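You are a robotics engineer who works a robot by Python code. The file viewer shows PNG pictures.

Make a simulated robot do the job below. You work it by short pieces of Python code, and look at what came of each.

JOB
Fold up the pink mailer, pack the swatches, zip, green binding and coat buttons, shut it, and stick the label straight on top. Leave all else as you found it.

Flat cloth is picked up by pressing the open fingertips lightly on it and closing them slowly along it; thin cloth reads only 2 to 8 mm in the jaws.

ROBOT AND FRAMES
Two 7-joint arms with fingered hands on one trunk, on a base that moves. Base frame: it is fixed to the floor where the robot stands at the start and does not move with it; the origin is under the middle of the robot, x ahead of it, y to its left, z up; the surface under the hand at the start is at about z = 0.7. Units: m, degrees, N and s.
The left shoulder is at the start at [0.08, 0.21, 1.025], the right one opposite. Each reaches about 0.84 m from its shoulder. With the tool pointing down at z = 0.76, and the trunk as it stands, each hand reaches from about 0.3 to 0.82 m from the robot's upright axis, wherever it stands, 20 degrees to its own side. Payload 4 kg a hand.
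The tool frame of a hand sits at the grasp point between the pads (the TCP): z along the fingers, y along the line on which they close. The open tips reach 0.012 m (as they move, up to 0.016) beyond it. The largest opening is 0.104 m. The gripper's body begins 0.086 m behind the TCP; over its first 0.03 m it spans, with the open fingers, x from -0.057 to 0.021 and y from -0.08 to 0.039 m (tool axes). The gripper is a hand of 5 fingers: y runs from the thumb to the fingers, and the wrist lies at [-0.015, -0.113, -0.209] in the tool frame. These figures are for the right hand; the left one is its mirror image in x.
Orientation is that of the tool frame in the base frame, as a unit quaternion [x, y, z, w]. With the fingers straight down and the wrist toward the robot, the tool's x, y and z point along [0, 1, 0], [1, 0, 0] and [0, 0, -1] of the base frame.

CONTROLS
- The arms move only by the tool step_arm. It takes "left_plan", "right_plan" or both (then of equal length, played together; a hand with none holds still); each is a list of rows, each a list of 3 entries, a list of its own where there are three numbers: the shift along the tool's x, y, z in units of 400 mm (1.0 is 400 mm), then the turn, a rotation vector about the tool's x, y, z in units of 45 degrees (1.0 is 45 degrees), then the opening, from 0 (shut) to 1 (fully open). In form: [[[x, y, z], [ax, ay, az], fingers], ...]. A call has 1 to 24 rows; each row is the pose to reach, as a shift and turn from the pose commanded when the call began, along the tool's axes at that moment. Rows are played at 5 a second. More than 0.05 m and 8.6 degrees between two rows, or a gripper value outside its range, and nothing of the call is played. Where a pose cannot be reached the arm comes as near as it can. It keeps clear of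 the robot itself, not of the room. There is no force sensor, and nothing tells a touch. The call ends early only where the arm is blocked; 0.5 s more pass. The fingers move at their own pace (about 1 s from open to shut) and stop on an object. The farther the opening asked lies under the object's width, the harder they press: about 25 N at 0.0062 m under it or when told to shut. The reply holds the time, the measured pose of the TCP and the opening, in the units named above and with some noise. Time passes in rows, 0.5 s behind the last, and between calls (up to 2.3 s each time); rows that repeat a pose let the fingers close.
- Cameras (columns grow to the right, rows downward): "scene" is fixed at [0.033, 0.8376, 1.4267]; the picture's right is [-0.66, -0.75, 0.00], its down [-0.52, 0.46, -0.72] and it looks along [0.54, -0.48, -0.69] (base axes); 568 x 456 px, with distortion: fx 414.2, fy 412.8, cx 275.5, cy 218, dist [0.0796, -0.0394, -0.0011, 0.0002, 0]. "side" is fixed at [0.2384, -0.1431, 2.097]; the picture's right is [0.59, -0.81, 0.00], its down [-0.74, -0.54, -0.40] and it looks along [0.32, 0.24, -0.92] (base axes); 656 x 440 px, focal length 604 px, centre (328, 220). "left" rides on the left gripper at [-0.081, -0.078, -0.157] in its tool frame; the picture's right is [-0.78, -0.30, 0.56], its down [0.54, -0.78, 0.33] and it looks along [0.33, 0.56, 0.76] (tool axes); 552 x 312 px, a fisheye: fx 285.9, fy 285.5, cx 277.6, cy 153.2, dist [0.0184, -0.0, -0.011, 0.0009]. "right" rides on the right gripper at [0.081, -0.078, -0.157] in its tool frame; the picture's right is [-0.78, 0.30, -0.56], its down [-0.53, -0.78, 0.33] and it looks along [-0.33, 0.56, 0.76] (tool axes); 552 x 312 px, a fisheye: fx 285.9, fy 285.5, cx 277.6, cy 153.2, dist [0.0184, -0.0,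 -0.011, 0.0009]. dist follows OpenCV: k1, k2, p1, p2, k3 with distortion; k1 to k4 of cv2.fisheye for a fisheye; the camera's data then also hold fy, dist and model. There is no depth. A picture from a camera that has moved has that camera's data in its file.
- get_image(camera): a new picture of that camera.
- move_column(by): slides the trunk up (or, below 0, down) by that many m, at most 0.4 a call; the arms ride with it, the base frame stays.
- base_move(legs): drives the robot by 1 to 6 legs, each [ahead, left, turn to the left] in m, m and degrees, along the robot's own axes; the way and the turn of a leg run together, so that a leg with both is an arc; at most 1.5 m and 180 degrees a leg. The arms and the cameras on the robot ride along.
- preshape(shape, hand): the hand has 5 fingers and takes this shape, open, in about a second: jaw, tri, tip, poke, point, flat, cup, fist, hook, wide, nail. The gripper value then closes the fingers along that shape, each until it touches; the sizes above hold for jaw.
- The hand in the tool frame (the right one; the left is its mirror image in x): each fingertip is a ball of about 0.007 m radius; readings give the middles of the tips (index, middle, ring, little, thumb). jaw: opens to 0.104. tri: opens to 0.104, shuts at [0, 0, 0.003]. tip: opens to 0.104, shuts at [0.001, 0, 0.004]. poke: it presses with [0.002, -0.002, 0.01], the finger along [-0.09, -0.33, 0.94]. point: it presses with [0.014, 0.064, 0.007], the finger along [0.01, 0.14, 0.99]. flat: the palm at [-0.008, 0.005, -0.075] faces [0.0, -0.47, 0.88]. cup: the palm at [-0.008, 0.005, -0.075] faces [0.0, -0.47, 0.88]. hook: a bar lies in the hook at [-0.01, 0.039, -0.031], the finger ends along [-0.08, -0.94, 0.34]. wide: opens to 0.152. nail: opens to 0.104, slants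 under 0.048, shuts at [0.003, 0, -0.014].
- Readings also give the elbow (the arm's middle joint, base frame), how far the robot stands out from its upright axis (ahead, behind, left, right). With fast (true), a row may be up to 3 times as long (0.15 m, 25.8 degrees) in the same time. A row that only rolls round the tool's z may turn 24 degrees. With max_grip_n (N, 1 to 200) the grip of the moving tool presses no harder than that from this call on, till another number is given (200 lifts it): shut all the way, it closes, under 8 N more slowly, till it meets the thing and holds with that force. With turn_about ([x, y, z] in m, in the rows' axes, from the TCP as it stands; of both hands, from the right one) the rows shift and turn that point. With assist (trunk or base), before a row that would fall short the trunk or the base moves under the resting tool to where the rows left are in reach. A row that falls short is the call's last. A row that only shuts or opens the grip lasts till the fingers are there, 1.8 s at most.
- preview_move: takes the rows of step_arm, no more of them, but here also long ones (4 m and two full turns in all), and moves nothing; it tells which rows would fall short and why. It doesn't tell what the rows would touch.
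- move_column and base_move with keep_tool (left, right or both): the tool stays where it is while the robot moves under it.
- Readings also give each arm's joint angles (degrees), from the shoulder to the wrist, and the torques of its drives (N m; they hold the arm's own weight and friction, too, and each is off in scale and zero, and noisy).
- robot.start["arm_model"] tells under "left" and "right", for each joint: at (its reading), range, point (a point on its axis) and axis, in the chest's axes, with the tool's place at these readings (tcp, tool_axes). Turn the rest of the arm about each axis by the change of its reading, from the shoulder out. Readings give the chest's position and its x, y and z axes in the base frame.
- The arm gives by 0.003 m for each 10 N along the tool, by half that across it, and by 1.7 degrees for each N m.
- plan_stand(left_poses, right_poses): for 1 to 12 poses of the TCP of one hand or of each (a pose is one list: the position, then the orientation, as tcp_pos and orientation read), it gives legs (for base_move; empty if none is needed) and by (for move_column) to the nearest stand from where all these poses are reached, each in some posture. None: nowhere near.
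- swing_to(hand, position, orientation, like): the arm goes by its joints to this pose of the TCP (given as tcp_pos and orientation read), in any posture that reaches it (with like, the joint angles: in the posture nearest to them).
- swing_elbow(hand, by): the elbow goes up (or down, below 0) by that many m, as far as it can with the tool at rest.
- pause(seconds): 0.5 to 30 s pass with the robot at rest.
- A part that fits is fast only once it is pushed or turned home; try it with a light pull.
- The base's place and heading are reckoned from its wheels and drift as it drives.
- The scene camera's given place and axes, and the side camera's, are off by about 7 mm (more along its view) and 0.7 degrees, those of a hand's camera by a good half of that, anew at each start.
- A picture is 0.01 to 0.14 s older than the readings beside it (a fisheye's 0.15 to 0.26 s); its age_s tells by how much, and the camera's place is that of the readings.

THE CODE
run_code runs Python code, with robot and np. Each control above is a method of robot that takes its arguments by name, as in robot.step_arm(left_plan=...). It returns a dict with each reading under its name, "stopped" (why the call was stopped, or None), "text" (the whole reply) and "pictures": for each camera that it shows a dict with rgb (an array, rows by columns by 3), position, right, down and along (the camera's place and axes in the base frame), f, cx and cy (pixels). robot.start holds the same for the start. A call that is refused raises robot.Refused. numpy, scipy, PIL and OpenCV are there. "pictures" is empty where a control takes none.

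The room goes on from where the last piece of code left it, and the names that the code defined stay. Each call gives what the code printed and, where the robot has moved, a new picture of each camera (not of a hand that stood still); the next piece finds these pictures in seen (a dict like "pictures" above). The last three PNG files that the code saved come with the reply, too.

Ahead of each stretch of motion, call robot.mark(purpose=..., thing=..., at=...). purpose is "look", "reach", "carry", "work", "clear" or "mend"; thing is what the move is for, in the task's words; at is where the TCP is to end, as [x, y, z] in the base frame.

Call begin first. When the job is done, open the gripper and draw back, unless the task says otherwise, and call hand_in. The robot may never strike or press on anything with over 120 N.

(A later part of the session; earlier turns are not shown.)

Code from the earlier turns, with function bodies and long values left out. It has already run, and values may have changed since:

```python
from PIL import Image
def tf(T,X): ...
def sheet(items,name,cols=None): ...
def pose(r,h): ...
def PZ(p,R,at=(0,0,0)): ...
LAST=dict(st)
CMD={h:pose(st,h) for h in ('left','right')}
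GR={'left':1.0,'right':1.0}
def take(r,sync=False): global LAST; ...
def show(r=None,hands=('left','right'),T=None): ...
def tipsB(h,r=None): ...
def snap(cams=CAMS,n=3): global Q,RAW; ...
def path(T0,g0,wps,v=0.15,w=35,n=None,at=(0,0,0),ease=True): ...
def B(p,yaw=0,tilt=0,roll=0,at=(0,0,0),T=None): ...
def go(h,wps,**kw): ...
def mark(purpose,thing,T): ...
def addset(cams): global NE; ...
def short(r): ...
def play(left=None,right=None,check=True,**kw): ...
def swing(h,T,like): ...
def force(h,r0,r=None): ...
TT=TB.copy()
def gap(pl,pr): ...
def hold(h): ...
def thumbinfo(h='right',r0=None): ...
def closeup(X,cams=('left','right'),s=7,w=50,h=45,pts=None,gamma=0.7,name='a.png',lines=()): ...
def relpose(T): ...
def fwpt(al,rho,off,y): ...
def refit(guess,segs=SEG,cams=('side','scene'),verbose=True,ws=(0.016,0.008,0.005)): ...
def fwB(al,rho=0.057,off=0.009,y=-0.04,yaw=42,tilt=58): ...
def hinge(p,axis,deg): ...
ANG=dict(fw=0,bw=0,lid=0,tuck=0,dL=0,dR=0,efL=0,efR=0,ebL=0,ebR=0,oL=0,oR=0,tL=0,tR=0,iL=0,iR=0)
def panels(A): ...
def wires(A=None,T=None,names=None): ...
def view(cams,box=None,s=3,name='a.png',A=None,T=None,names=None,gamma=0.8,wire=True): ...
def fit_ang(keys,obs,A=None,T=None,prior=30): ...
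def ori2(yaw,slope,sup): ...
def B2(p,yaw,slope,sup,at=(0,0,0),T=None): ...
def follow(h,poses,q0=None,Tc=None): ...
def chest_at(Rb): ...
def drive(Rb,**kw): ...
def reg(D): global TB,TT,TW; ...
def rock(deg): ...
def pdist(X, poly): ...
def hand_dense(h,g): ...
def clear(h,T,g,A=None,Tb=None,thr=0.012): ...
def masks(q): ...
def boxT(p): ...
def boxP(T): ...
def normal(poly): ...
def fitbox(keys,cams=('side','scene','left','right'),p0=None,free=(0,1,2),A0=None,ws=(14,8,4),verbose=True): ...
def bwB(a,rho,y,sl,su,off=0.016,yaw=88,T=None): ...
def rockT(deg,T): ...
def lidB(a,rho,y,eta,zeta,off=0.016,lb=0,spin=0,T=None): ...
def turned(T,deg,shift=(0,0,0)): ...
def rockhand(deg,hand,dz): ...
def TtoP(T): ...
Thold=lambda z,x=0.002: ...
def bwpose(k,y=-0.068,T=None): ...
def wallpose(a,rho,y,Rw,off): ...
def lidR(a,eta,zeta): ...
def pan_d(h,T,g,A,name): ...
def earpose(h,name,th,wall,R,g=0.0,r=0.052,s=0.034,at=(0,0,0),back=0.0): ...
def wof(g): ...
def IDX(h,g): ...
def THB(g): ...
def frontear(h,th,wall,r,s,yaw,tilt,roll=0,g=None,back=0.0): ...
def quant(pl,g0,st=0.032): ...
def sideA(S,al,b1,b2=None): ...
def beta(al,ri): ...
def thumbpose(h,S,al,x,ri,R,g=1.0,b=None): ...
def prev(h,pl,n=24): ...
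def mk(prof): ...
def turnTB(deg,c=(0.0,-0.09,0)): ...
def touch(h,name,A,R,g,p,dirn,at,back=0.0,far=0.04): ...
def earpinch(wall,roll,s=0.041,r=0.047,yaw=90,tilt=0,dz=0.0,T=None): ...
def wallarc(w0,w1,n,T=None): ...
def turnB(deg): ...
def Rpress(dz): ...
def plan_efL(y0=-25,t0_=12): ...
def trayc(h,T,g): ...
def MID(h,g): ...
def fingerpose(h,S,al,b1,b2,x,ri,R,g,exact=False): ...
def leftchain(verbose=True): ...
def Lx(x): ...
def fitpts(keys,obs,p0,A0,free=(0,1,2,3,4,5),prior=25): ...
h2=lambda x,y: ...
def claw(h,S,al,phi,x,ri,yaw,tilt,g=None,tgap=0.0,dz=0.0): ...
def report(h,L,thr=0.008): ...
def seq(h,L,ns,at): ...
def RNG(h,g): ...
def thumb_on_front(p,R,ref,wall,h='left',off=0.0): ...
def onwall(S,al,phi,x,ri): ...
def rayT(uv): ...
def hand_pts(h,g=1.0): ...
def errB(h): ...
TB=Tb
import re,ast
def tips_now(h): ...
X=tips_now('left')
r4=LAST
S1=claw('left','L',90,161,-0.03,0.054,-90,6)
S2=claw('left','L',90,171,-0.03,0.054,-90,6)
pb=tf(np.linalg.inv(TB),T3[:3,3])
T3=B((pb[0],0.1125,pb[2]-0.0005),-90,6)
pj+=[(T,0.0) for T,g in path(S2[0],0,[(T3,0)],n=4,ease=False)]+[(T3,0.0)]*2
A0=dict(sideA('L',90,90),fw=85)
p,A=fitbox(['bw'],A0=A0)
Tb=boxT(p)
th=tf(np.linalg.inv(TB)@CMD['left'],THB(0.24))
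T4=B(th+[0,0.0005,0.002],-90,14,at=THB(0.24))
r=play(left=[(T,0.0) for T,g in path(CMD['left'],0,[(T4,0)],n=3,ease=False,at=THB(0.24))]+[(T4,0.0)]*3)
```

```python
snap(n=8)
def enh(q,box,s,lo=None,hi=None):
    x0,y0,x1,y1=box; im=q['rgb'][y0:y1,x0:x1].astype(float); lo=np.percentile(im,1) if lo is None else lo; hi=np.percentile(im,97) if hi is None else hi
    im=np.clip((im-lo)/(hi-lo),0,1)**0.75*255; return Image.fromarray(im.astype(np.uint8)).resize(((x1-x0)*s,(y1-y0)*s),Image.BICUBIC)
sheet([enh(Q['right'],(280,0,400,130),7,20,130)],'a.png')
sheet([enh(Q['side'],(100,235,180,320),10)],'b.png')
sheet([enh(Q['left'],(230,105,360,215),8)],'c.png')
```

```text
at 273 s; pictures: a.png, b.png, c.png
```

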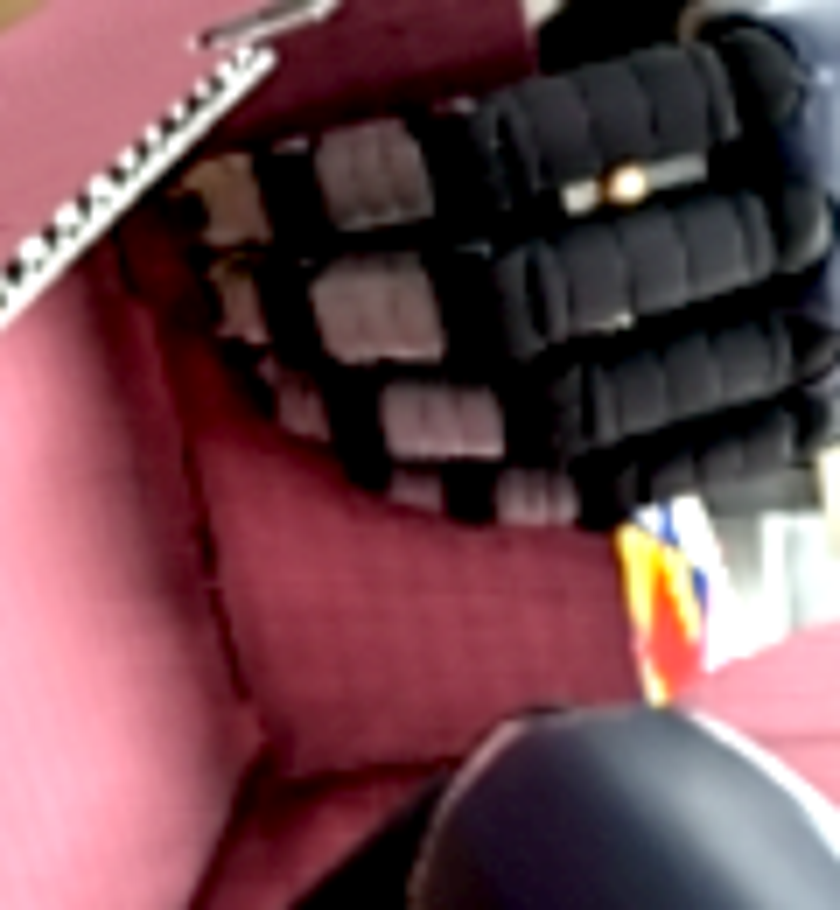

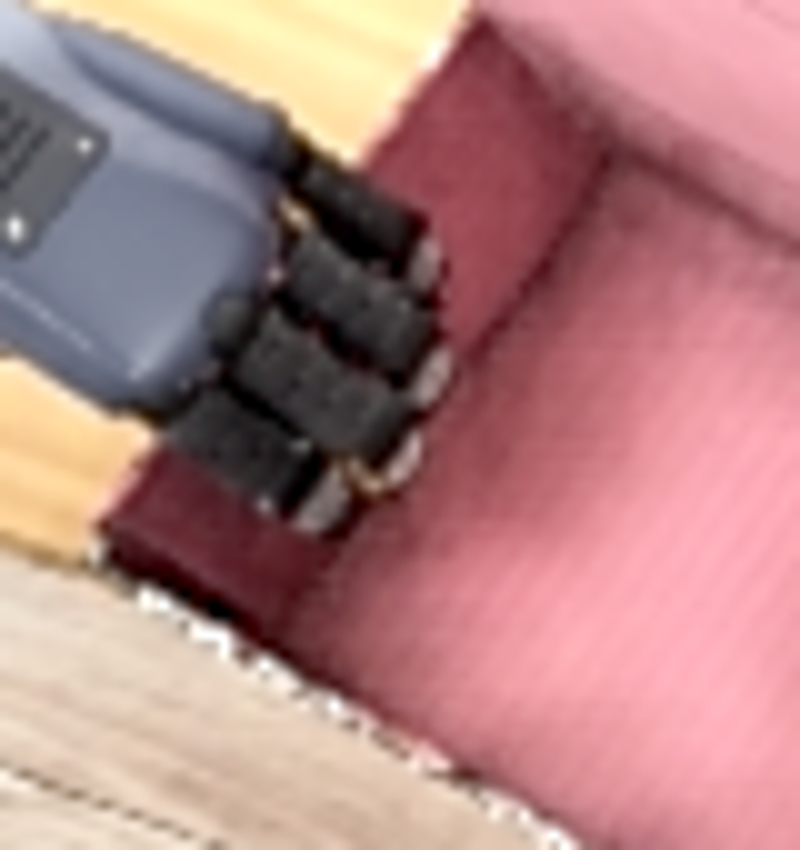

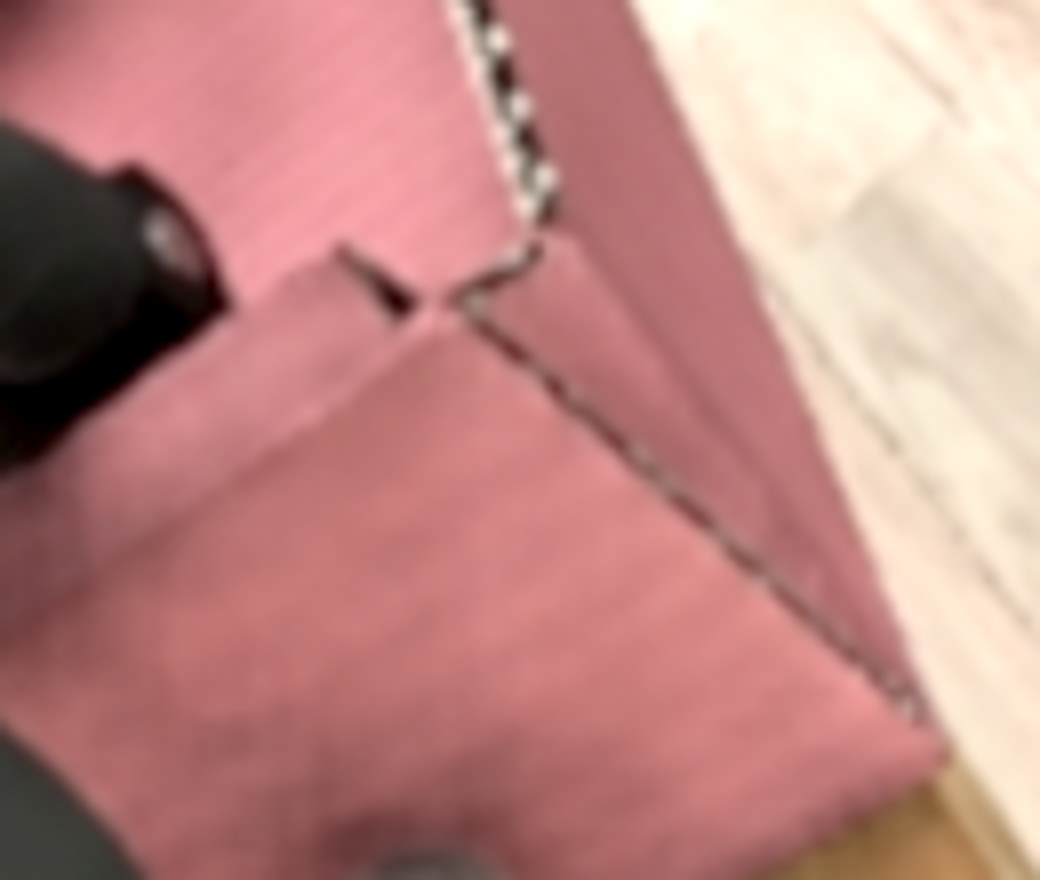

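```python
o=[('side','iL',2,None,(161.2,250)),('side','iL',1,None,(128.5,297.5)),('right','iL',2,None,(317.9,106.4)),('left','iL',0,None,(272.5,136)),('left','oL',1,None,(287.5,143.5)),('left','oL',0,None,(348,199)),('left','fw',5,None,(298,134)),('right','iL',1,2,(297,36))]
p,A=fitpts(['oL','tL','iL','fw'],o,boxP(TB),dict(sideA('L',91,70,98),fw=85),free=(0,1),prior=40); print(boxP(TB))
P=panels(A); print(P['iL'][1].round(4))
view(['left'],box=[(230,105,360,215)],s=8,name='c.png',A=A,T=boxT(p))
```

```text
[-0.13   -0.0536 -9.869   0.      0.      0.    ] {'oL': 92.1, 'tL': 32.6, 'iL': 130.5, 'fw': 83.0} [ 0.9 -0.7 -1.6 -1.  -0.   6.7  1.6 -0.9  0.2  0.3 -0.   1.2 -0.5 -0.9  0.3]
[-0.1329 -0.0527 -9.869   0.      0.      0.    ]
[[-0.072   0.109   0.0779]
 [-0.0688  0.091   0.0103]
 [ 0.0688  0.091   0.0103]
 [ 0.072   0.109   0.0779]]
at 273 s; pictures: c.png
```

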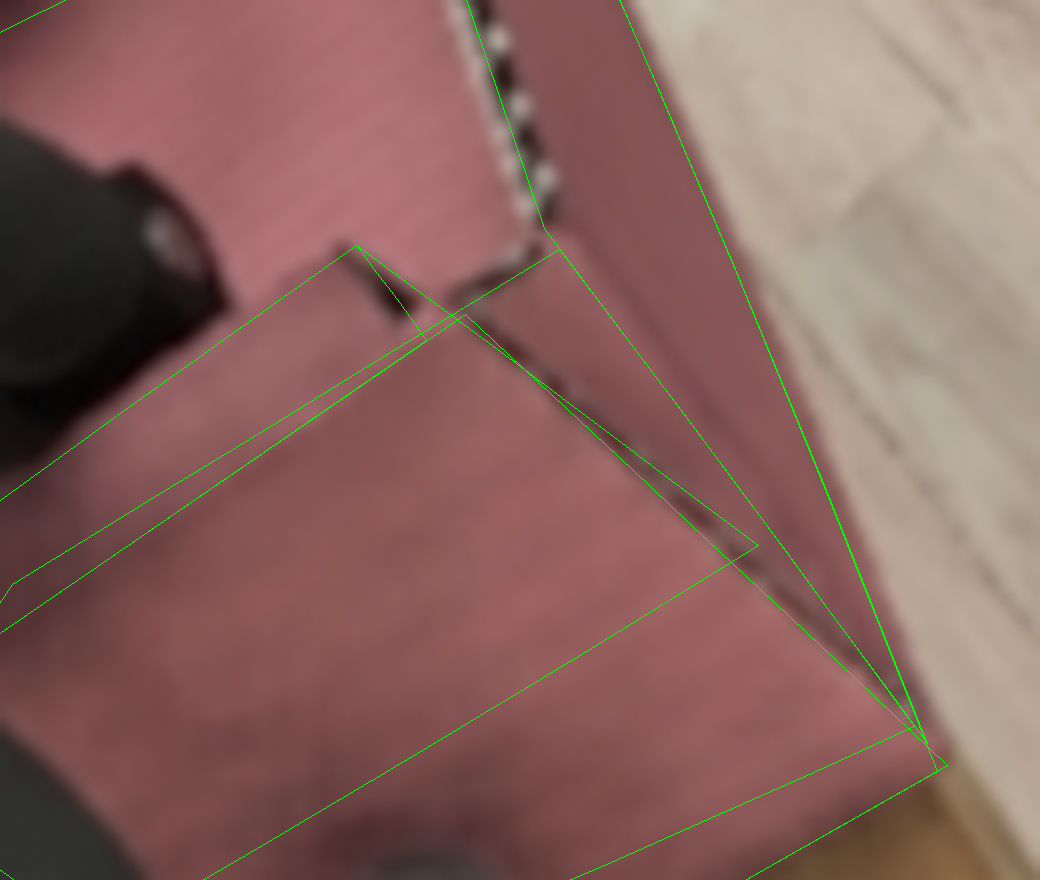

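```python
TB=boxT([-0.1320,-0.0532,-9.87,0,0,0]); ANG.update(oL=92,tL=33,iL=130,fw=83,bw=84,ebR=85,efR=81,dR=52,oR=46,ebL=90,efL=90)
def MF(h,g): return np.array([-0.011*(1 if h=='right' else -1),wof(g),0.004])
Rb=np.linalg.inv(TB)@CMD['right']; print(Rb[:3,3])
Trel=earpinch(85,-31); Trel=TB@PZ((0.031,-0.103,0.048),Rb[:3,:3]); zt=Rb[:3,2]
Tup=TB@PZ(np.array((0.031,-0.108,0.048))-zt*0.052,Rb[:3,:3])
Tmid=B((-0.015,-0.11,0.102),45,6,-14); Thov=B((0.020,-0.1165,0.094),-3,9,0,at=MF('right',1))
p1=go('right',[(Trel,0.0)],n=2); p2=[(Trel,0.35)]*2+path(Trel,0.35,[(Tup,0.4),(Tmid,0.7),(Thov,1.0)],v=0.1,w=40)
for T,g in p2: print(tf(np.linalg.inv(TB),T[:3,3]).round(3),round(g,2),clear('right',T,g,thr=0.008),gap([(CMD['left'],0.2)],[(T,g)])[0])
print(prev('right',p1+p2)); print(tf(np.linalg.inv(TB)@Thov,THB(1)))
```

```text
[ 0.0207 -0.098   0.0334]
[ 0.031 -0.103  0.048] 0.35 {'ebR': (3, '4')} 0.126
[ 0.031 -0.103  0.048] 0.35 {'ebR': (3, '4')} 0.126
[ 0.023 -0.106  0.062] 0.36 {'ebR': (6, '4')} 0.129
[ 0.015 -0.11   0.076] 0.37 {} 0.134
[ 0.008 -0.112  0.087] 0.39 {} 0.139
[ 0.003 -0.113  0.092] 0.4 {} 0.141
[ 0.    -0.113  0.094] 0.44 {} 0.141
[-0.002 -0.112  0.096] 0.47 {} 0.141
[-0.005 -0.112  0.098] 0.51 {} 0.143
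[-0.007 -0.112  0.1  ] 0.55 {} 0.144
[-0.009 -0.111  0.101] 0.59 {} 0.143
[-0.011 -0.111  0.101] 0.63 {} 0.144
[-0.013 -0.11   0.102] 0.67 {} 0.144
[-0.015 -0.11   0.102] 0.71 {} 0.146
[-0.018 -0.109  0.102] 0.75 {} 0.148
[-0.021 -0.108  0.101] 0.79 {} 0.151
[-0.024 -0.107  0.099] 0.83 {} 0.154
[-0.027 -0.106  0.097] 0.87 {'dR': (7, '3')} 0.157
[-0.03  -0.105  0.095] 0.9 {'fw': (3, '4'), 'dR': (7, '3-9'), 'efR': (5, '4')} 0.16
[-0.033 -0.104  0.093] 0.94 {'fw': (1, '4'), 'efR': (3, '4')} 0.163
[-0.036 -0.103  0.091] 0.97 {'fw': (2, '4'), 'efR': (6, '4')} 0.167
[-0.038 -0.102  0.089] 1.0 {'fw': (5, '4')} 0.17
every row is in reach
[-0.0971 -0.0993  0.0774]
at 273 s; pictures: scene, side
```

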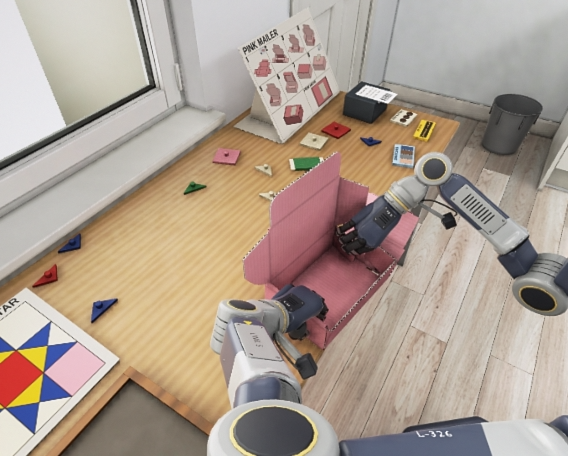

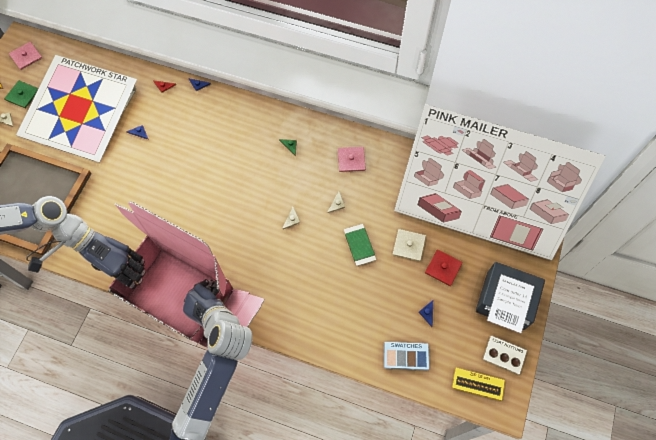

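```python
Thov=B((0.020,-0.1165,0.097),-3,5,0,at=MF('right',1)); Tmid=B((-0.015,-0.11,0.104),45,4,-14)
p2=[(Trel,0.35)]*2+path(Trel,0.35,[(Tup,0.4),(Tmid,0.7),(Thov,1.0)],v=0.12,w=38,n=17)
print([clear('right',T,g,thr=0.004) for T,g in p2])
mark('mend','front and back walls of the pink mailer, held upright',Thov)
play(right=p1+quant(p2,0)); show()
snap(); p,A=fitbox(['bw','lid'],A0=ANG); Tb=boxT(p)
view(['side','scene'],s=2.6,name='a.png',A=A,T=Tb); view(['left'],box=[(0,0,552,312)],s=2,name='b.png',A=A,T=Tb); view(['right'],box=[(0,0,552,312)],s=2,name='c.png',A=A,gamma=0.7,T=Tb)
```

```text
[{'ebR': (3, '4')}, {'ebR': (3, '4')}, {}, {}, {}, {}, {}, {}, {}, {}, {}, {}, {}, {}, {}, {}, {}, {}, {}]
t 278.5 stopped None ["right joints allow a turn about the tool's z of: [40.0, -240.0]"]
  left tcp [-0.0339  0.1156  0.0274] err mm [0.  1.5 1.3] deg 0.4 w 0.0204 q [  34   90 -127   74  -12   46   75] tau [-0.7 12.3  4.6  0.9  0.6  0.4  0. ]
  right tcp [-0.0379 -0.1016  0.0953] err mm [ 0.6  0.8 -0.6] deg 0.2 w 0.1035 q [  1  12 -20 122 -15 -95  23] tau [-0.6  6.6  0.5  3.8 -0.4  0.7  0. ]
pose [-0.1263 -0.0444 -6.7573  0.      0.      0.    ] {'bw': (88.4, 16), 'lid': (-0.0, 20)} n {'side': 157, 'scene': 109, 'left': 66, 'right': 24} med 0.92
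at 278 s; pictures: scene, right, left, side, a.png, b.png, c.png
```

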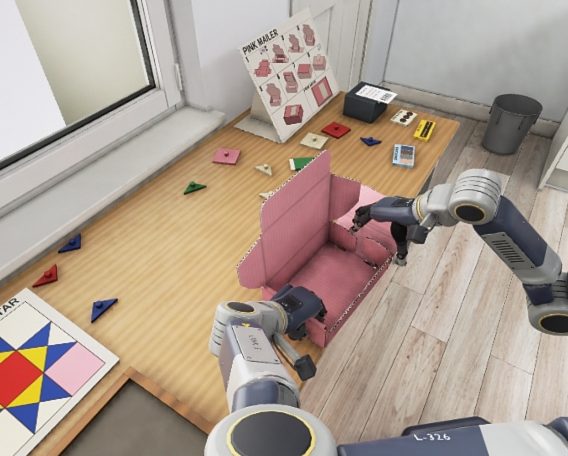

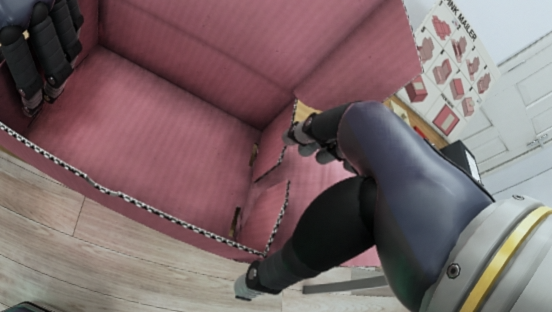

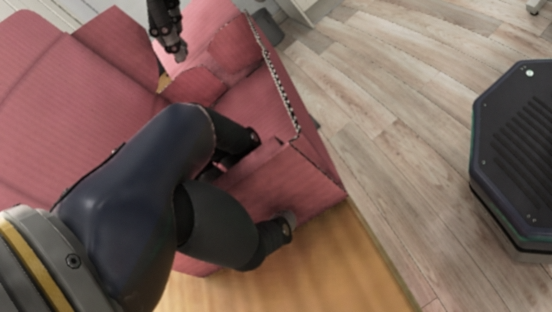

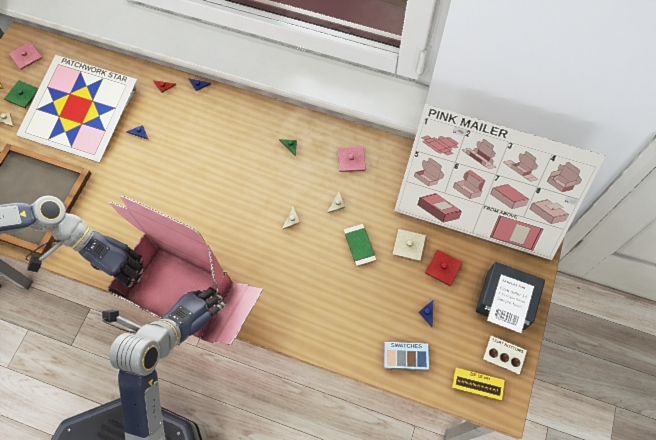

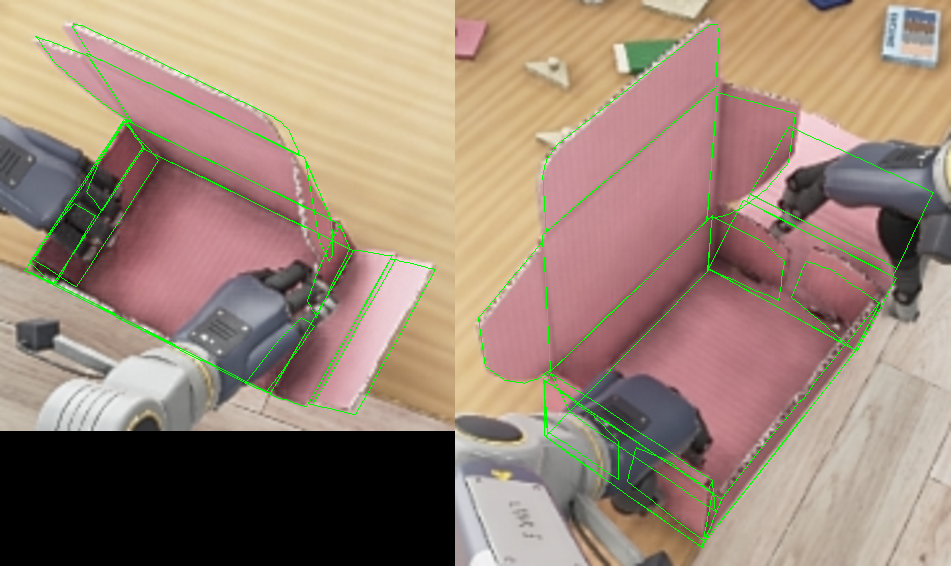

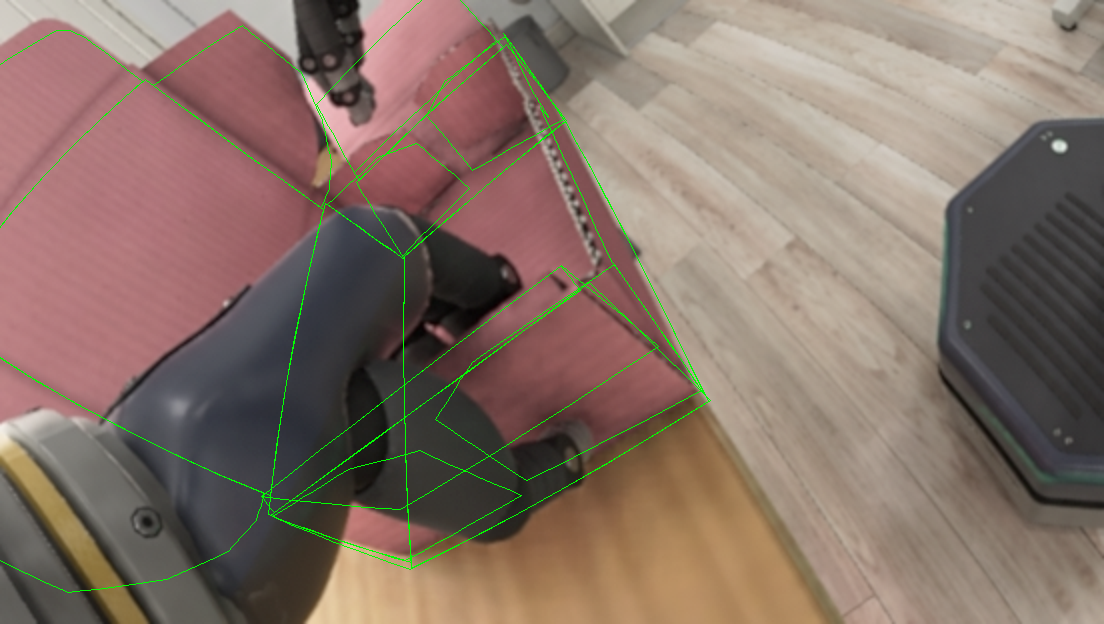

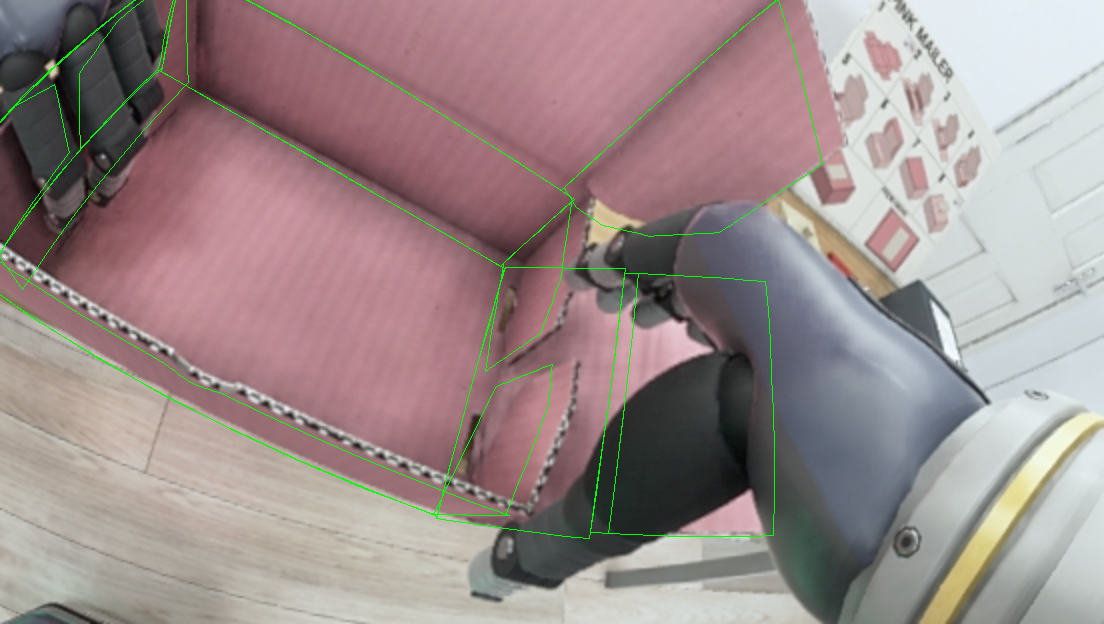

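```python
o=[('right','floor',1,None,h2(523,258)),('right','bw',1,None,h2(590,200)),('right','fw',1,None,h2(530,512)),('right','efR',3,None,h2(578,362)),('right','iR',1,None,h2(773,535)),('right','iL',2,None,h2(203,88)),('right','fw',4,5,h2(60,290)),
('left','floor',3,None,h2(695,397)),('left','fw',5,None,h2(595,265)),('left','fw',1,None,h2(492,22)),('left','lid',1,None,h2(135,65)),('left','dR',5,None,h2(230,10)),('left','iL',0,None,h2(545,272))]
p,A=fitpts(['bw','lid','fw','oR','efR','dR','iL','oL'],o,[-0.127,-0.048,-7.5,0,-2,0.003],ANG)
Tb=boxT(p); print(tf(np.linalg.inv(TT)@Tb,[[-0.0742,0.116,0],[0.0742,0.116,0],[0.0742,-0.116,0],[-0.0742,-0.116,0]]).round(4))
p,A=fitbox(['bw','lid'],A0=A,p0=p,free=(0,1,2,3,4,5),ws=(5,3)); Tb=boxT(p); print(tf(np.linalg.inv(TT)@Tb,[[-0.0742,0.116,0],[0.0742,0.116,0],[0.0742,-0.116,0],[-0.0742,-0.116,0]]).round(4))
print(tf(np.linalg.inv(Tb)@pose(LAST,'left'),np.array(LAST['left_fingertips'])).round(4))
view(['side','scene'],s=2.6,name='a.png',A=A,T=Tb); view(['left'],box=[(0,0,552,312)],s=2,name='b.png',A=A,T=Tb); view(['right'],box=[(0,0,552,312)],s=2,name='c.png',A=A,gamma=0.7,T=Tb)
```

```text
[-0.1218 -0.0514 -6.6568 -0.5796 -3.3942  0.004 ] {'bw': 98.4, 'lid': -9.5, 'fw': 80.7, 'oR': 27.2, 'efR': 79.9, 'dR': 48.1, 'iL': 128.8, 'oL': 93.8} [ 0.2 -0.1 -2.  -0.4  0.9 -4.2 -1.9 14.4  1.1  3.3  0.3 -1.1 -0.5 -2.1 -0.3  4.  -0.2 -3.  -0.   0.1  0.4  0.8  0.4 -0.3 -0.2]
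[[-0.1821  0.0723 -0.0021]
 [-0.0347  0.055  -0.0036]
 [-0.0616 -0.175   0.0101]
 [-0.2089 -0.1577  0.0116]]
pose [-0.1288 -0.0481 -7.2328 -0.6116 -2.6649  0.0095] {'bw': (87.8, 19), 'lid': (2.1, 24)} n {'side': 142, 'scene': 125, 'left': 93, 'right': 27} med 0.59
[[-0.1878  0.0762  0.0049]
 [-0.0406  0.0574  0.0033]
 [-0.0698 -0.1725  0.0141]
 [-0.217  -0.1537  0.0156]]
[[-0.0388  0.0945  0.0224]
 [-0.0219  0.0928  0.0236]
 [-0.0057  0.0946  0.027 ]
 [ 0.0105  0.0951  0.0396]
 [-0.0317  0.1204  0.0194]]
at 278 s; pictures: a.png, b.png, c.png
```

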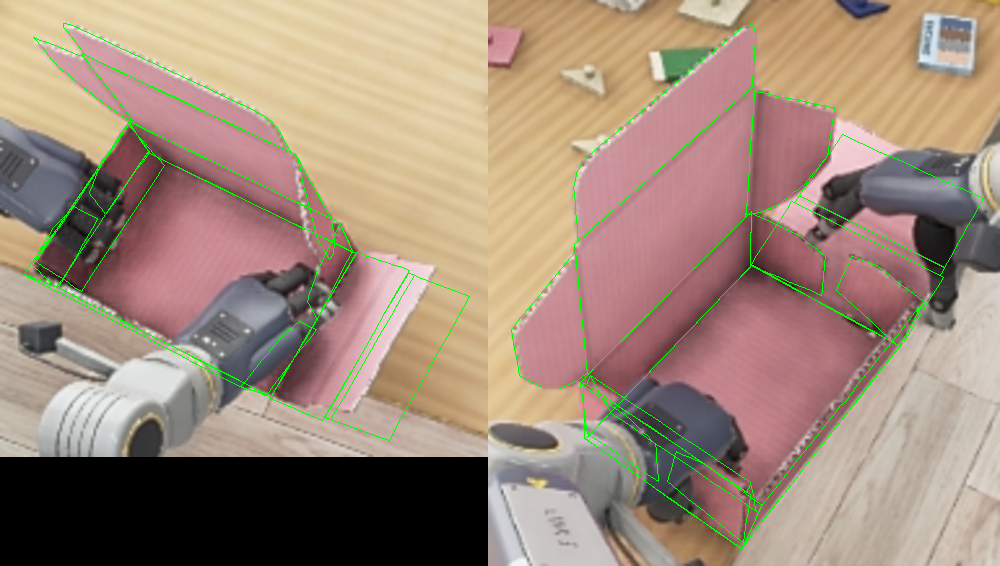

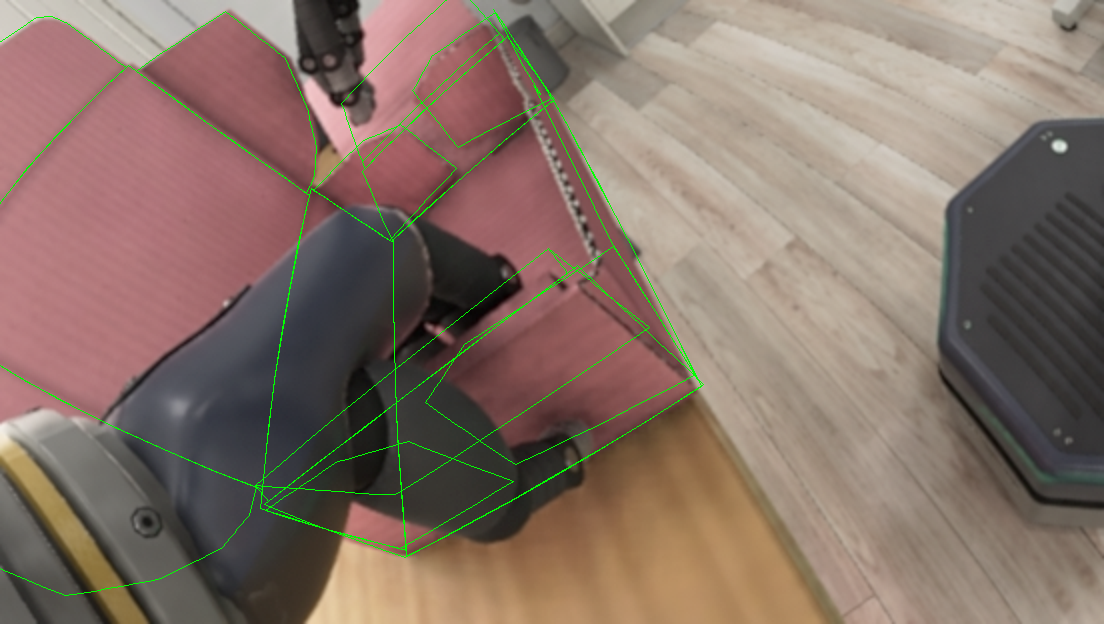

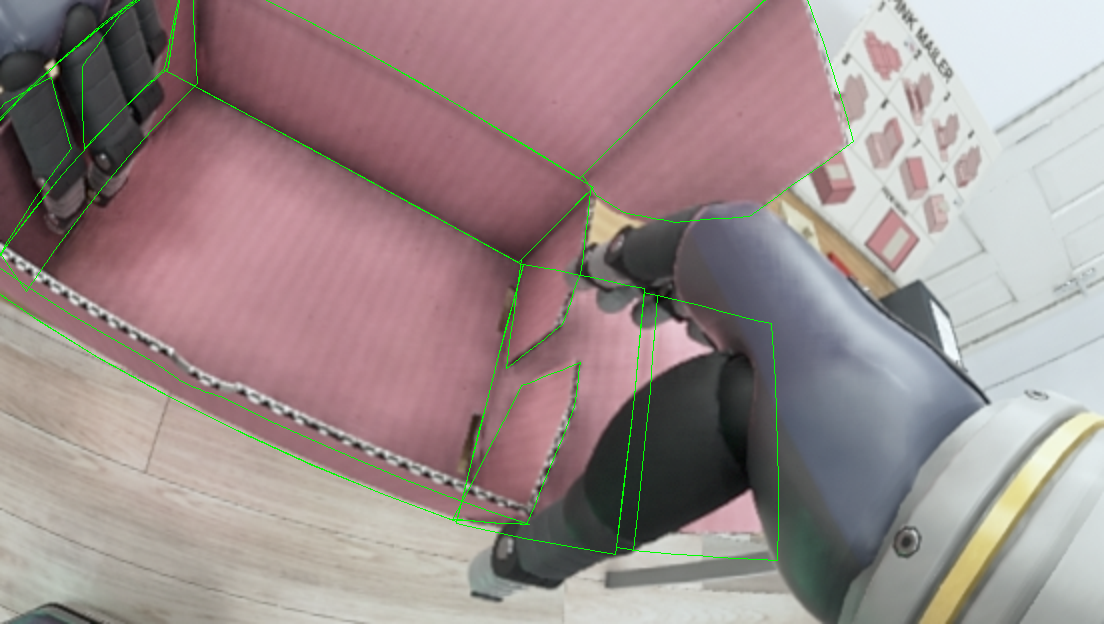

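```python
TB=boxT([-0.127,-0.051,-7.0,0,0,0]); ANG.update(bw=88,fw=84,dR=49)
Lb=np.linalg.inv(TB)@CMD['left']; th=tf(Lb,THB(0.2)); print(th)
T4=B(th+[0,0,-0.002],-91,4,at=THB(0.2))
play(left=[(T,0.0) for T,g in path(CMD['left'],0,[(T4,0)],n=3,ease=False,at=THB(0.2))]); show(); print(force('left',r4))
snap(); p,A=fitbox(['bw','oR'],A0=ANG,free=(0,1,2,4),ws=(8,5,3)); Tb=boxT(p)
view(['side','scene'],s=2.6,name='a.png',A=A,T=Tb); view(['left'],box=[(0,0,552,312)],s=2,name='b.png',A=A,T=Tb); view(['right'],box=[(0,0,552,312)],s=2,name='c.png',A=A,gamma=0.7,T=Tb)
```

```text
[-0.032   0.1302  0.0197]
t 279.5 stopped None ["left joints allow a turn about the tool's z of: [350.0, -220.0]"]
  left tcp [-0.0323  0.1119  0.0251] err mm [ 0.1 -0.1  4.1] deg 0.5 w 0.0196 q [  28   97 -132   78  -14   39   84] tau [-0.8 10.5  1.8  0.2 -0.3 -0.5  0. ]
  right tcp [-0.0479 -0.1026  0.0954] err mm [ 0.3  0.5 -0.5] deg 0.2 w 0.103 q [  1  12 -20 122 -15 -95  23] tau [-0.1  6.7  0.8  3.9 -0.3  0.8  0. ]
[  1.3  -3.9 -12.5]
pose [-0.1276 -0.0502 -7.1685  0.      0.8875  0.    ] {'bw': (88.9, 11), 'oR': (45.0, 19)} n {'side': 171, 'scene': 82, 'left': 83, 'right': 49} med 0.58
at 279 s; pictures: scene, left, side, a.png, b.png, c.png
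```

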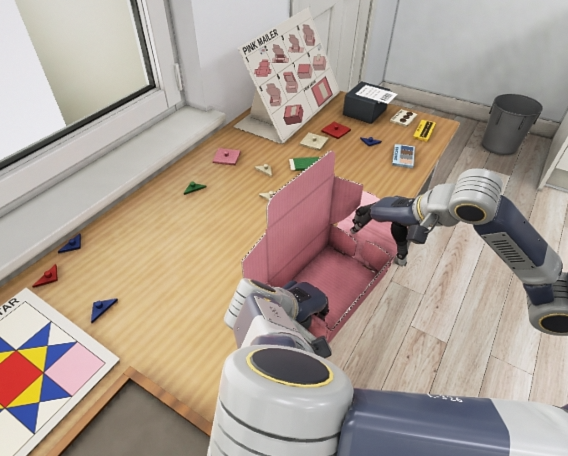

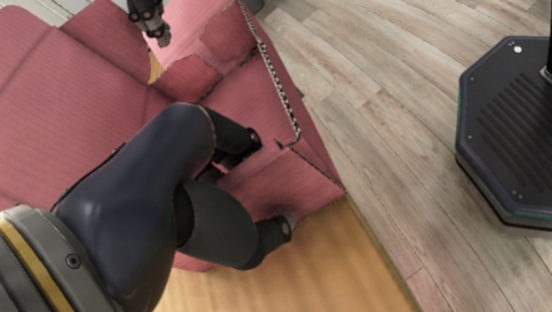

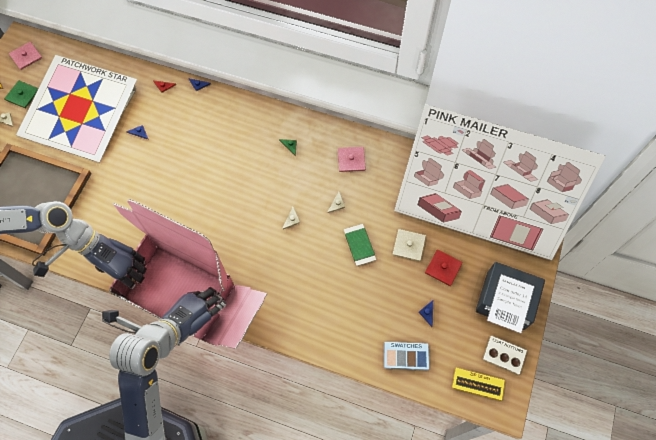

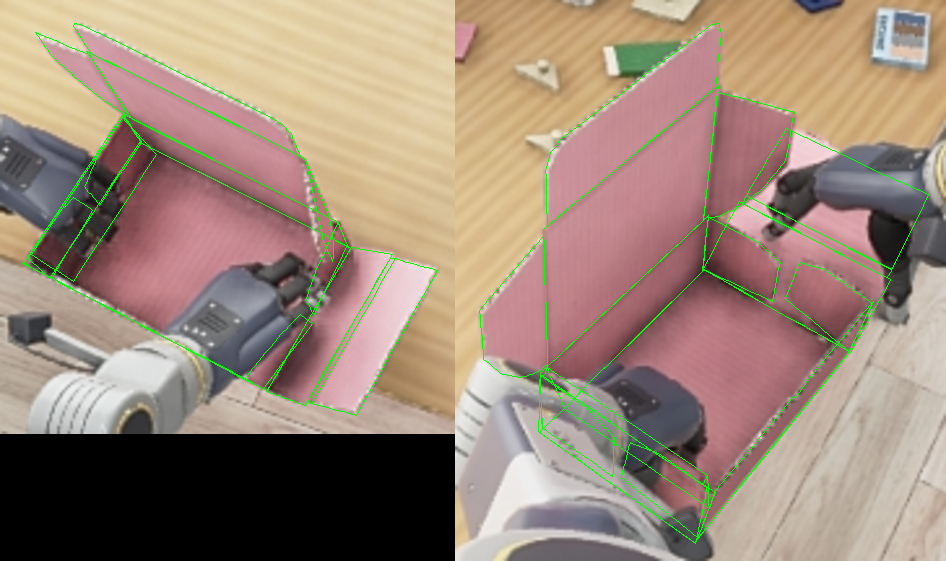

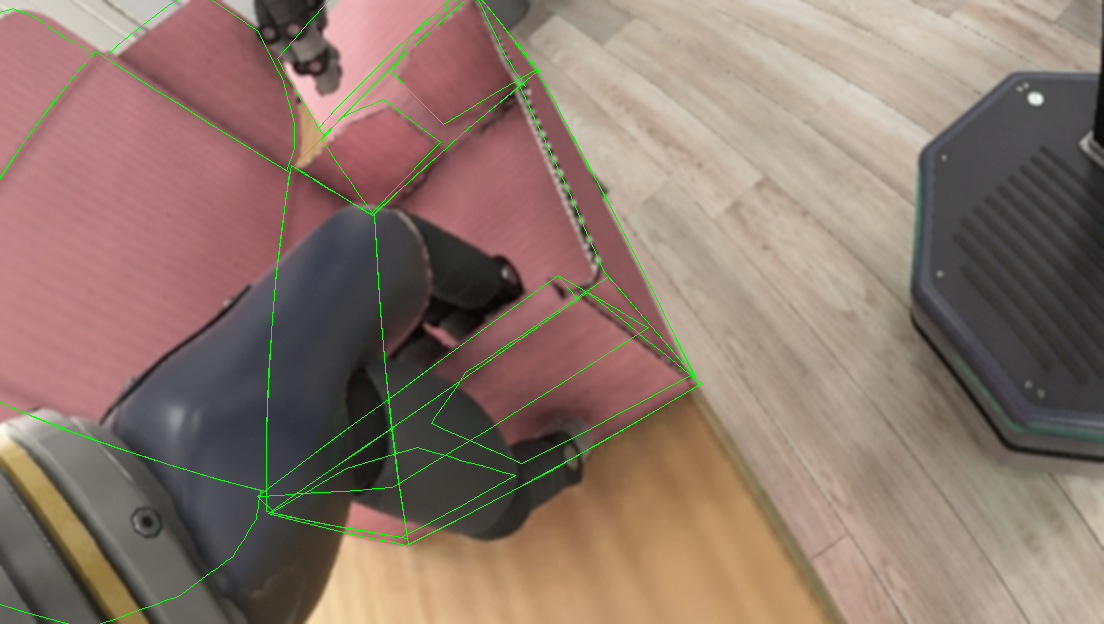

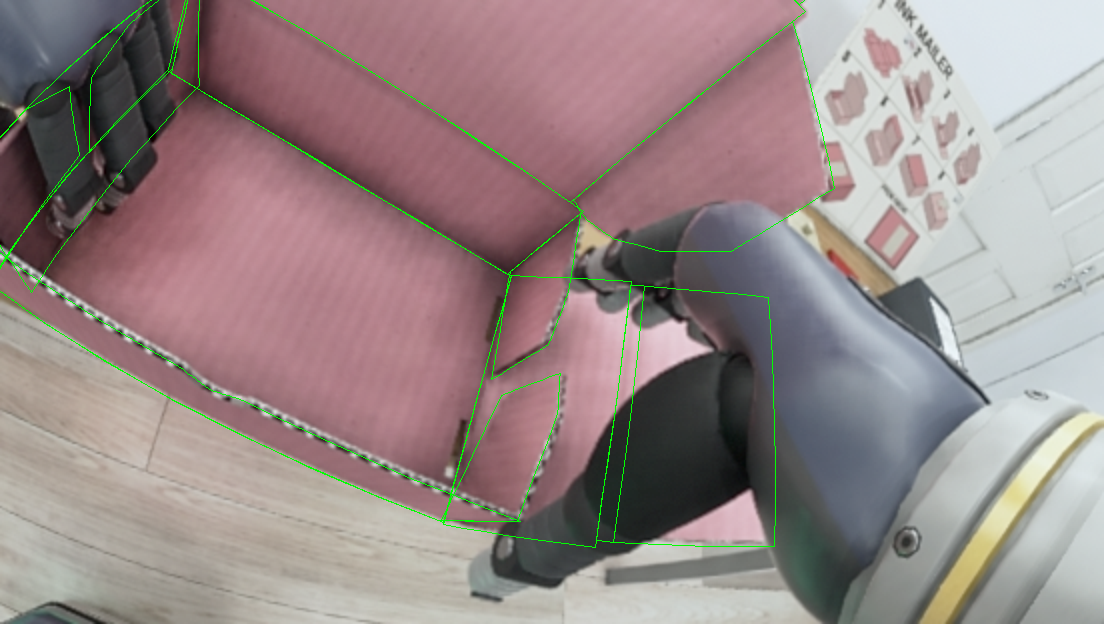

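```python
p[4]=0; TB=boxT(p); ANG.update(bw=89,oR=45)
r=take(robot.preshape(shape='wide',hand='right')); GR['right']=1.0
print(np.array(r['right_fingertips']),r['right_grip_width']); print(tipsB('right')); show()
```

```text
[[ 0.0063  0.0818 -0.0132]
 [-0.0114  0.0812 -0.0114]
 [-0.0262  0.0793 -0.0144]
 [-0.0465  0.0761 -0.0354]
 [-0.0002 -0.0828 -0.0141]] 0.1505
[[ 0.0338 -0.1045  0.1158]
 [ 0.0317 -0.1221  0.1139]
 [ 0.0282 -0.1366  0.1167]
 [ 0.0213 -0.1564  0.1373]
 [-0.1302 -0.0958  0.1025]]
t 280.4 stopped None []
  left tcp [-0.0319  0.1111  0.025 ] err mm [ 0.1 -0.1  4. ] deg 0.5 w 0.0196 q [  28   97 -132   78  -14   39   84] tau [-0.6 10.3  2.  -0.1 -0.2 -0.4 -0. ]
  right tcp [-0.0468 -0.1033  0.0956] err mm [ 0.4  0.7 -0.3] deg 0.4 w 0.1505 q [  1  12 -20 122 -15 -95  23] tau [-0.2  6.3  0.7  4.3 -0.4  0.9  0. ]
at 280 s; pictures: scene, right, side
```

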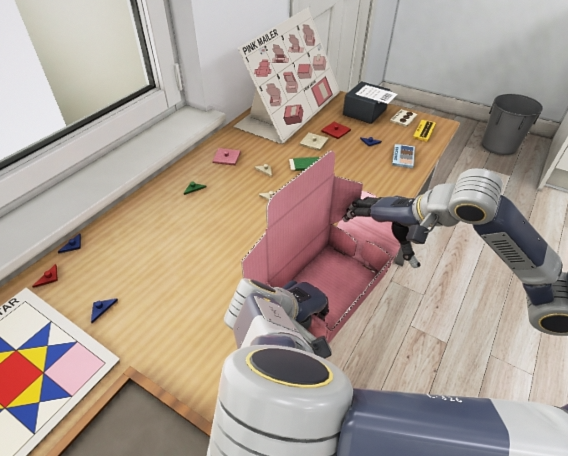

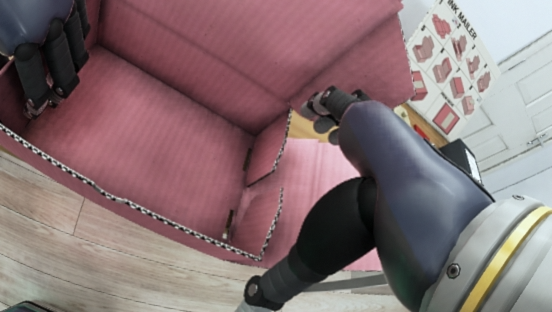

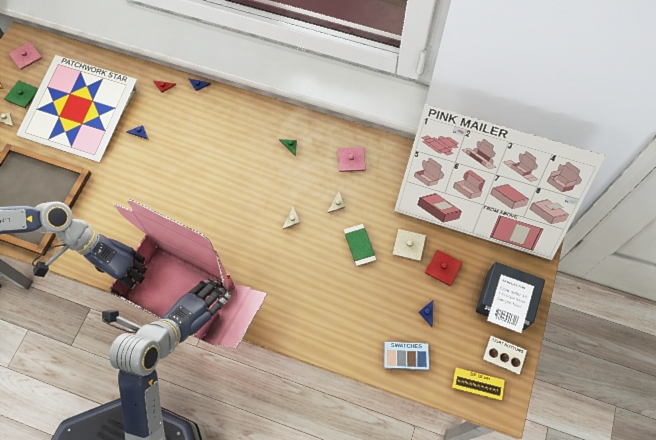

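```python
mfw=np.array([-0.011,0.0675,-0.0005])
T1=B((0.038,-0.116,0.086),-5,6,0,at=mfw)
play(right=[(T,0.8) for T,g in go('right',[(T1,0.8)],n=5)]); ft=np.array(LAST['right_fingertips']); print(ft,LAST['right_grip_width']); print(tipsB('right'))
mfw=ft[1]; eb=errB('right')/1000
T2=B((0.040,-0.116,0.0725),-5,7,0,at=mfw); print(tf(np.linalg.inv(TB)@T2,ft).round(4))
r5=LAST
play(right=go('right',[(T2,0.8)],n=3)); show(); print(tipsB('right'),force('right',r5))
snap(); view(['left'],box=[(100,0,330,160)],s=4,name='b.png',wire=False); view(['right'],box=[(200,60,400,312)],s=3.5,name='c.png',gamma=0.7); view(['scene'],box=[(310,190,430,290)],s=7,name='a.png',wire=False)
```

```text
[[ 0.0057  0.0647 -0.0023]
 [-0.0112  0.0675 -0.0009]
 [-0.0272  0.0682 -0.0051]
 [-0.0422  0.065  -0.0249]
 [ 0.0002 -0.0678 -0.0024]] 0.1232
[[ 0.0362 -0.0989  0.0869]
 [ 0.0376 -0.116   0.0857]
 [ 0.0365 -0.1319  0.09  ]
 [ 0.0301 -0.1465  0.1093]
 [-0.0956 -0.0929  0.0737]]
[[ 0.0385 -0.0989  0.0735]
 [ 0.04   -0.116   0.0725]
 [ 0.0388 -0.132   0.0768]
 [ 0.0319 -0.1464  0.096 ]
 [-0.093  -0.0929  0.0575]]
t 283.2 stopped None ["right joints allow a turn about the tool's z of: [190.0, -240.0]"]
  left tcp [-0.0318  0.1111  0.0251] err mm [ 0.2 -0.1  4.1] deg 0.5 w 0.0194 q [  28   97 -132   78  -14   39   84] tau [-0.6 10.4  1.9  0.  -0.2 -0.2 -0. ]
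  right tcp [-0.0267 -0.0975  0.0662] err mm [-1.1  1.5  2.8] deg 0.4 w 0.1221 q [  1   9 -20 116 -16 -84  24] tau [-0.4  5.1  0.6  4.2 -0.4  0.7  0.1]
[[ 0.0405 -0.0974  0.0773]
 [ 0.0398 -0.1142  0.0763]
 [ 0.0376 -0.1304  0.08  ]
 [ 0.0306 -0.1449  0.0992]
 [-0.0955 -0.0915  0.0617]] [-1.  -0.1 -1.4]
at 283 s; pictures: scene, right, side, b.png, c.png, a.png
```

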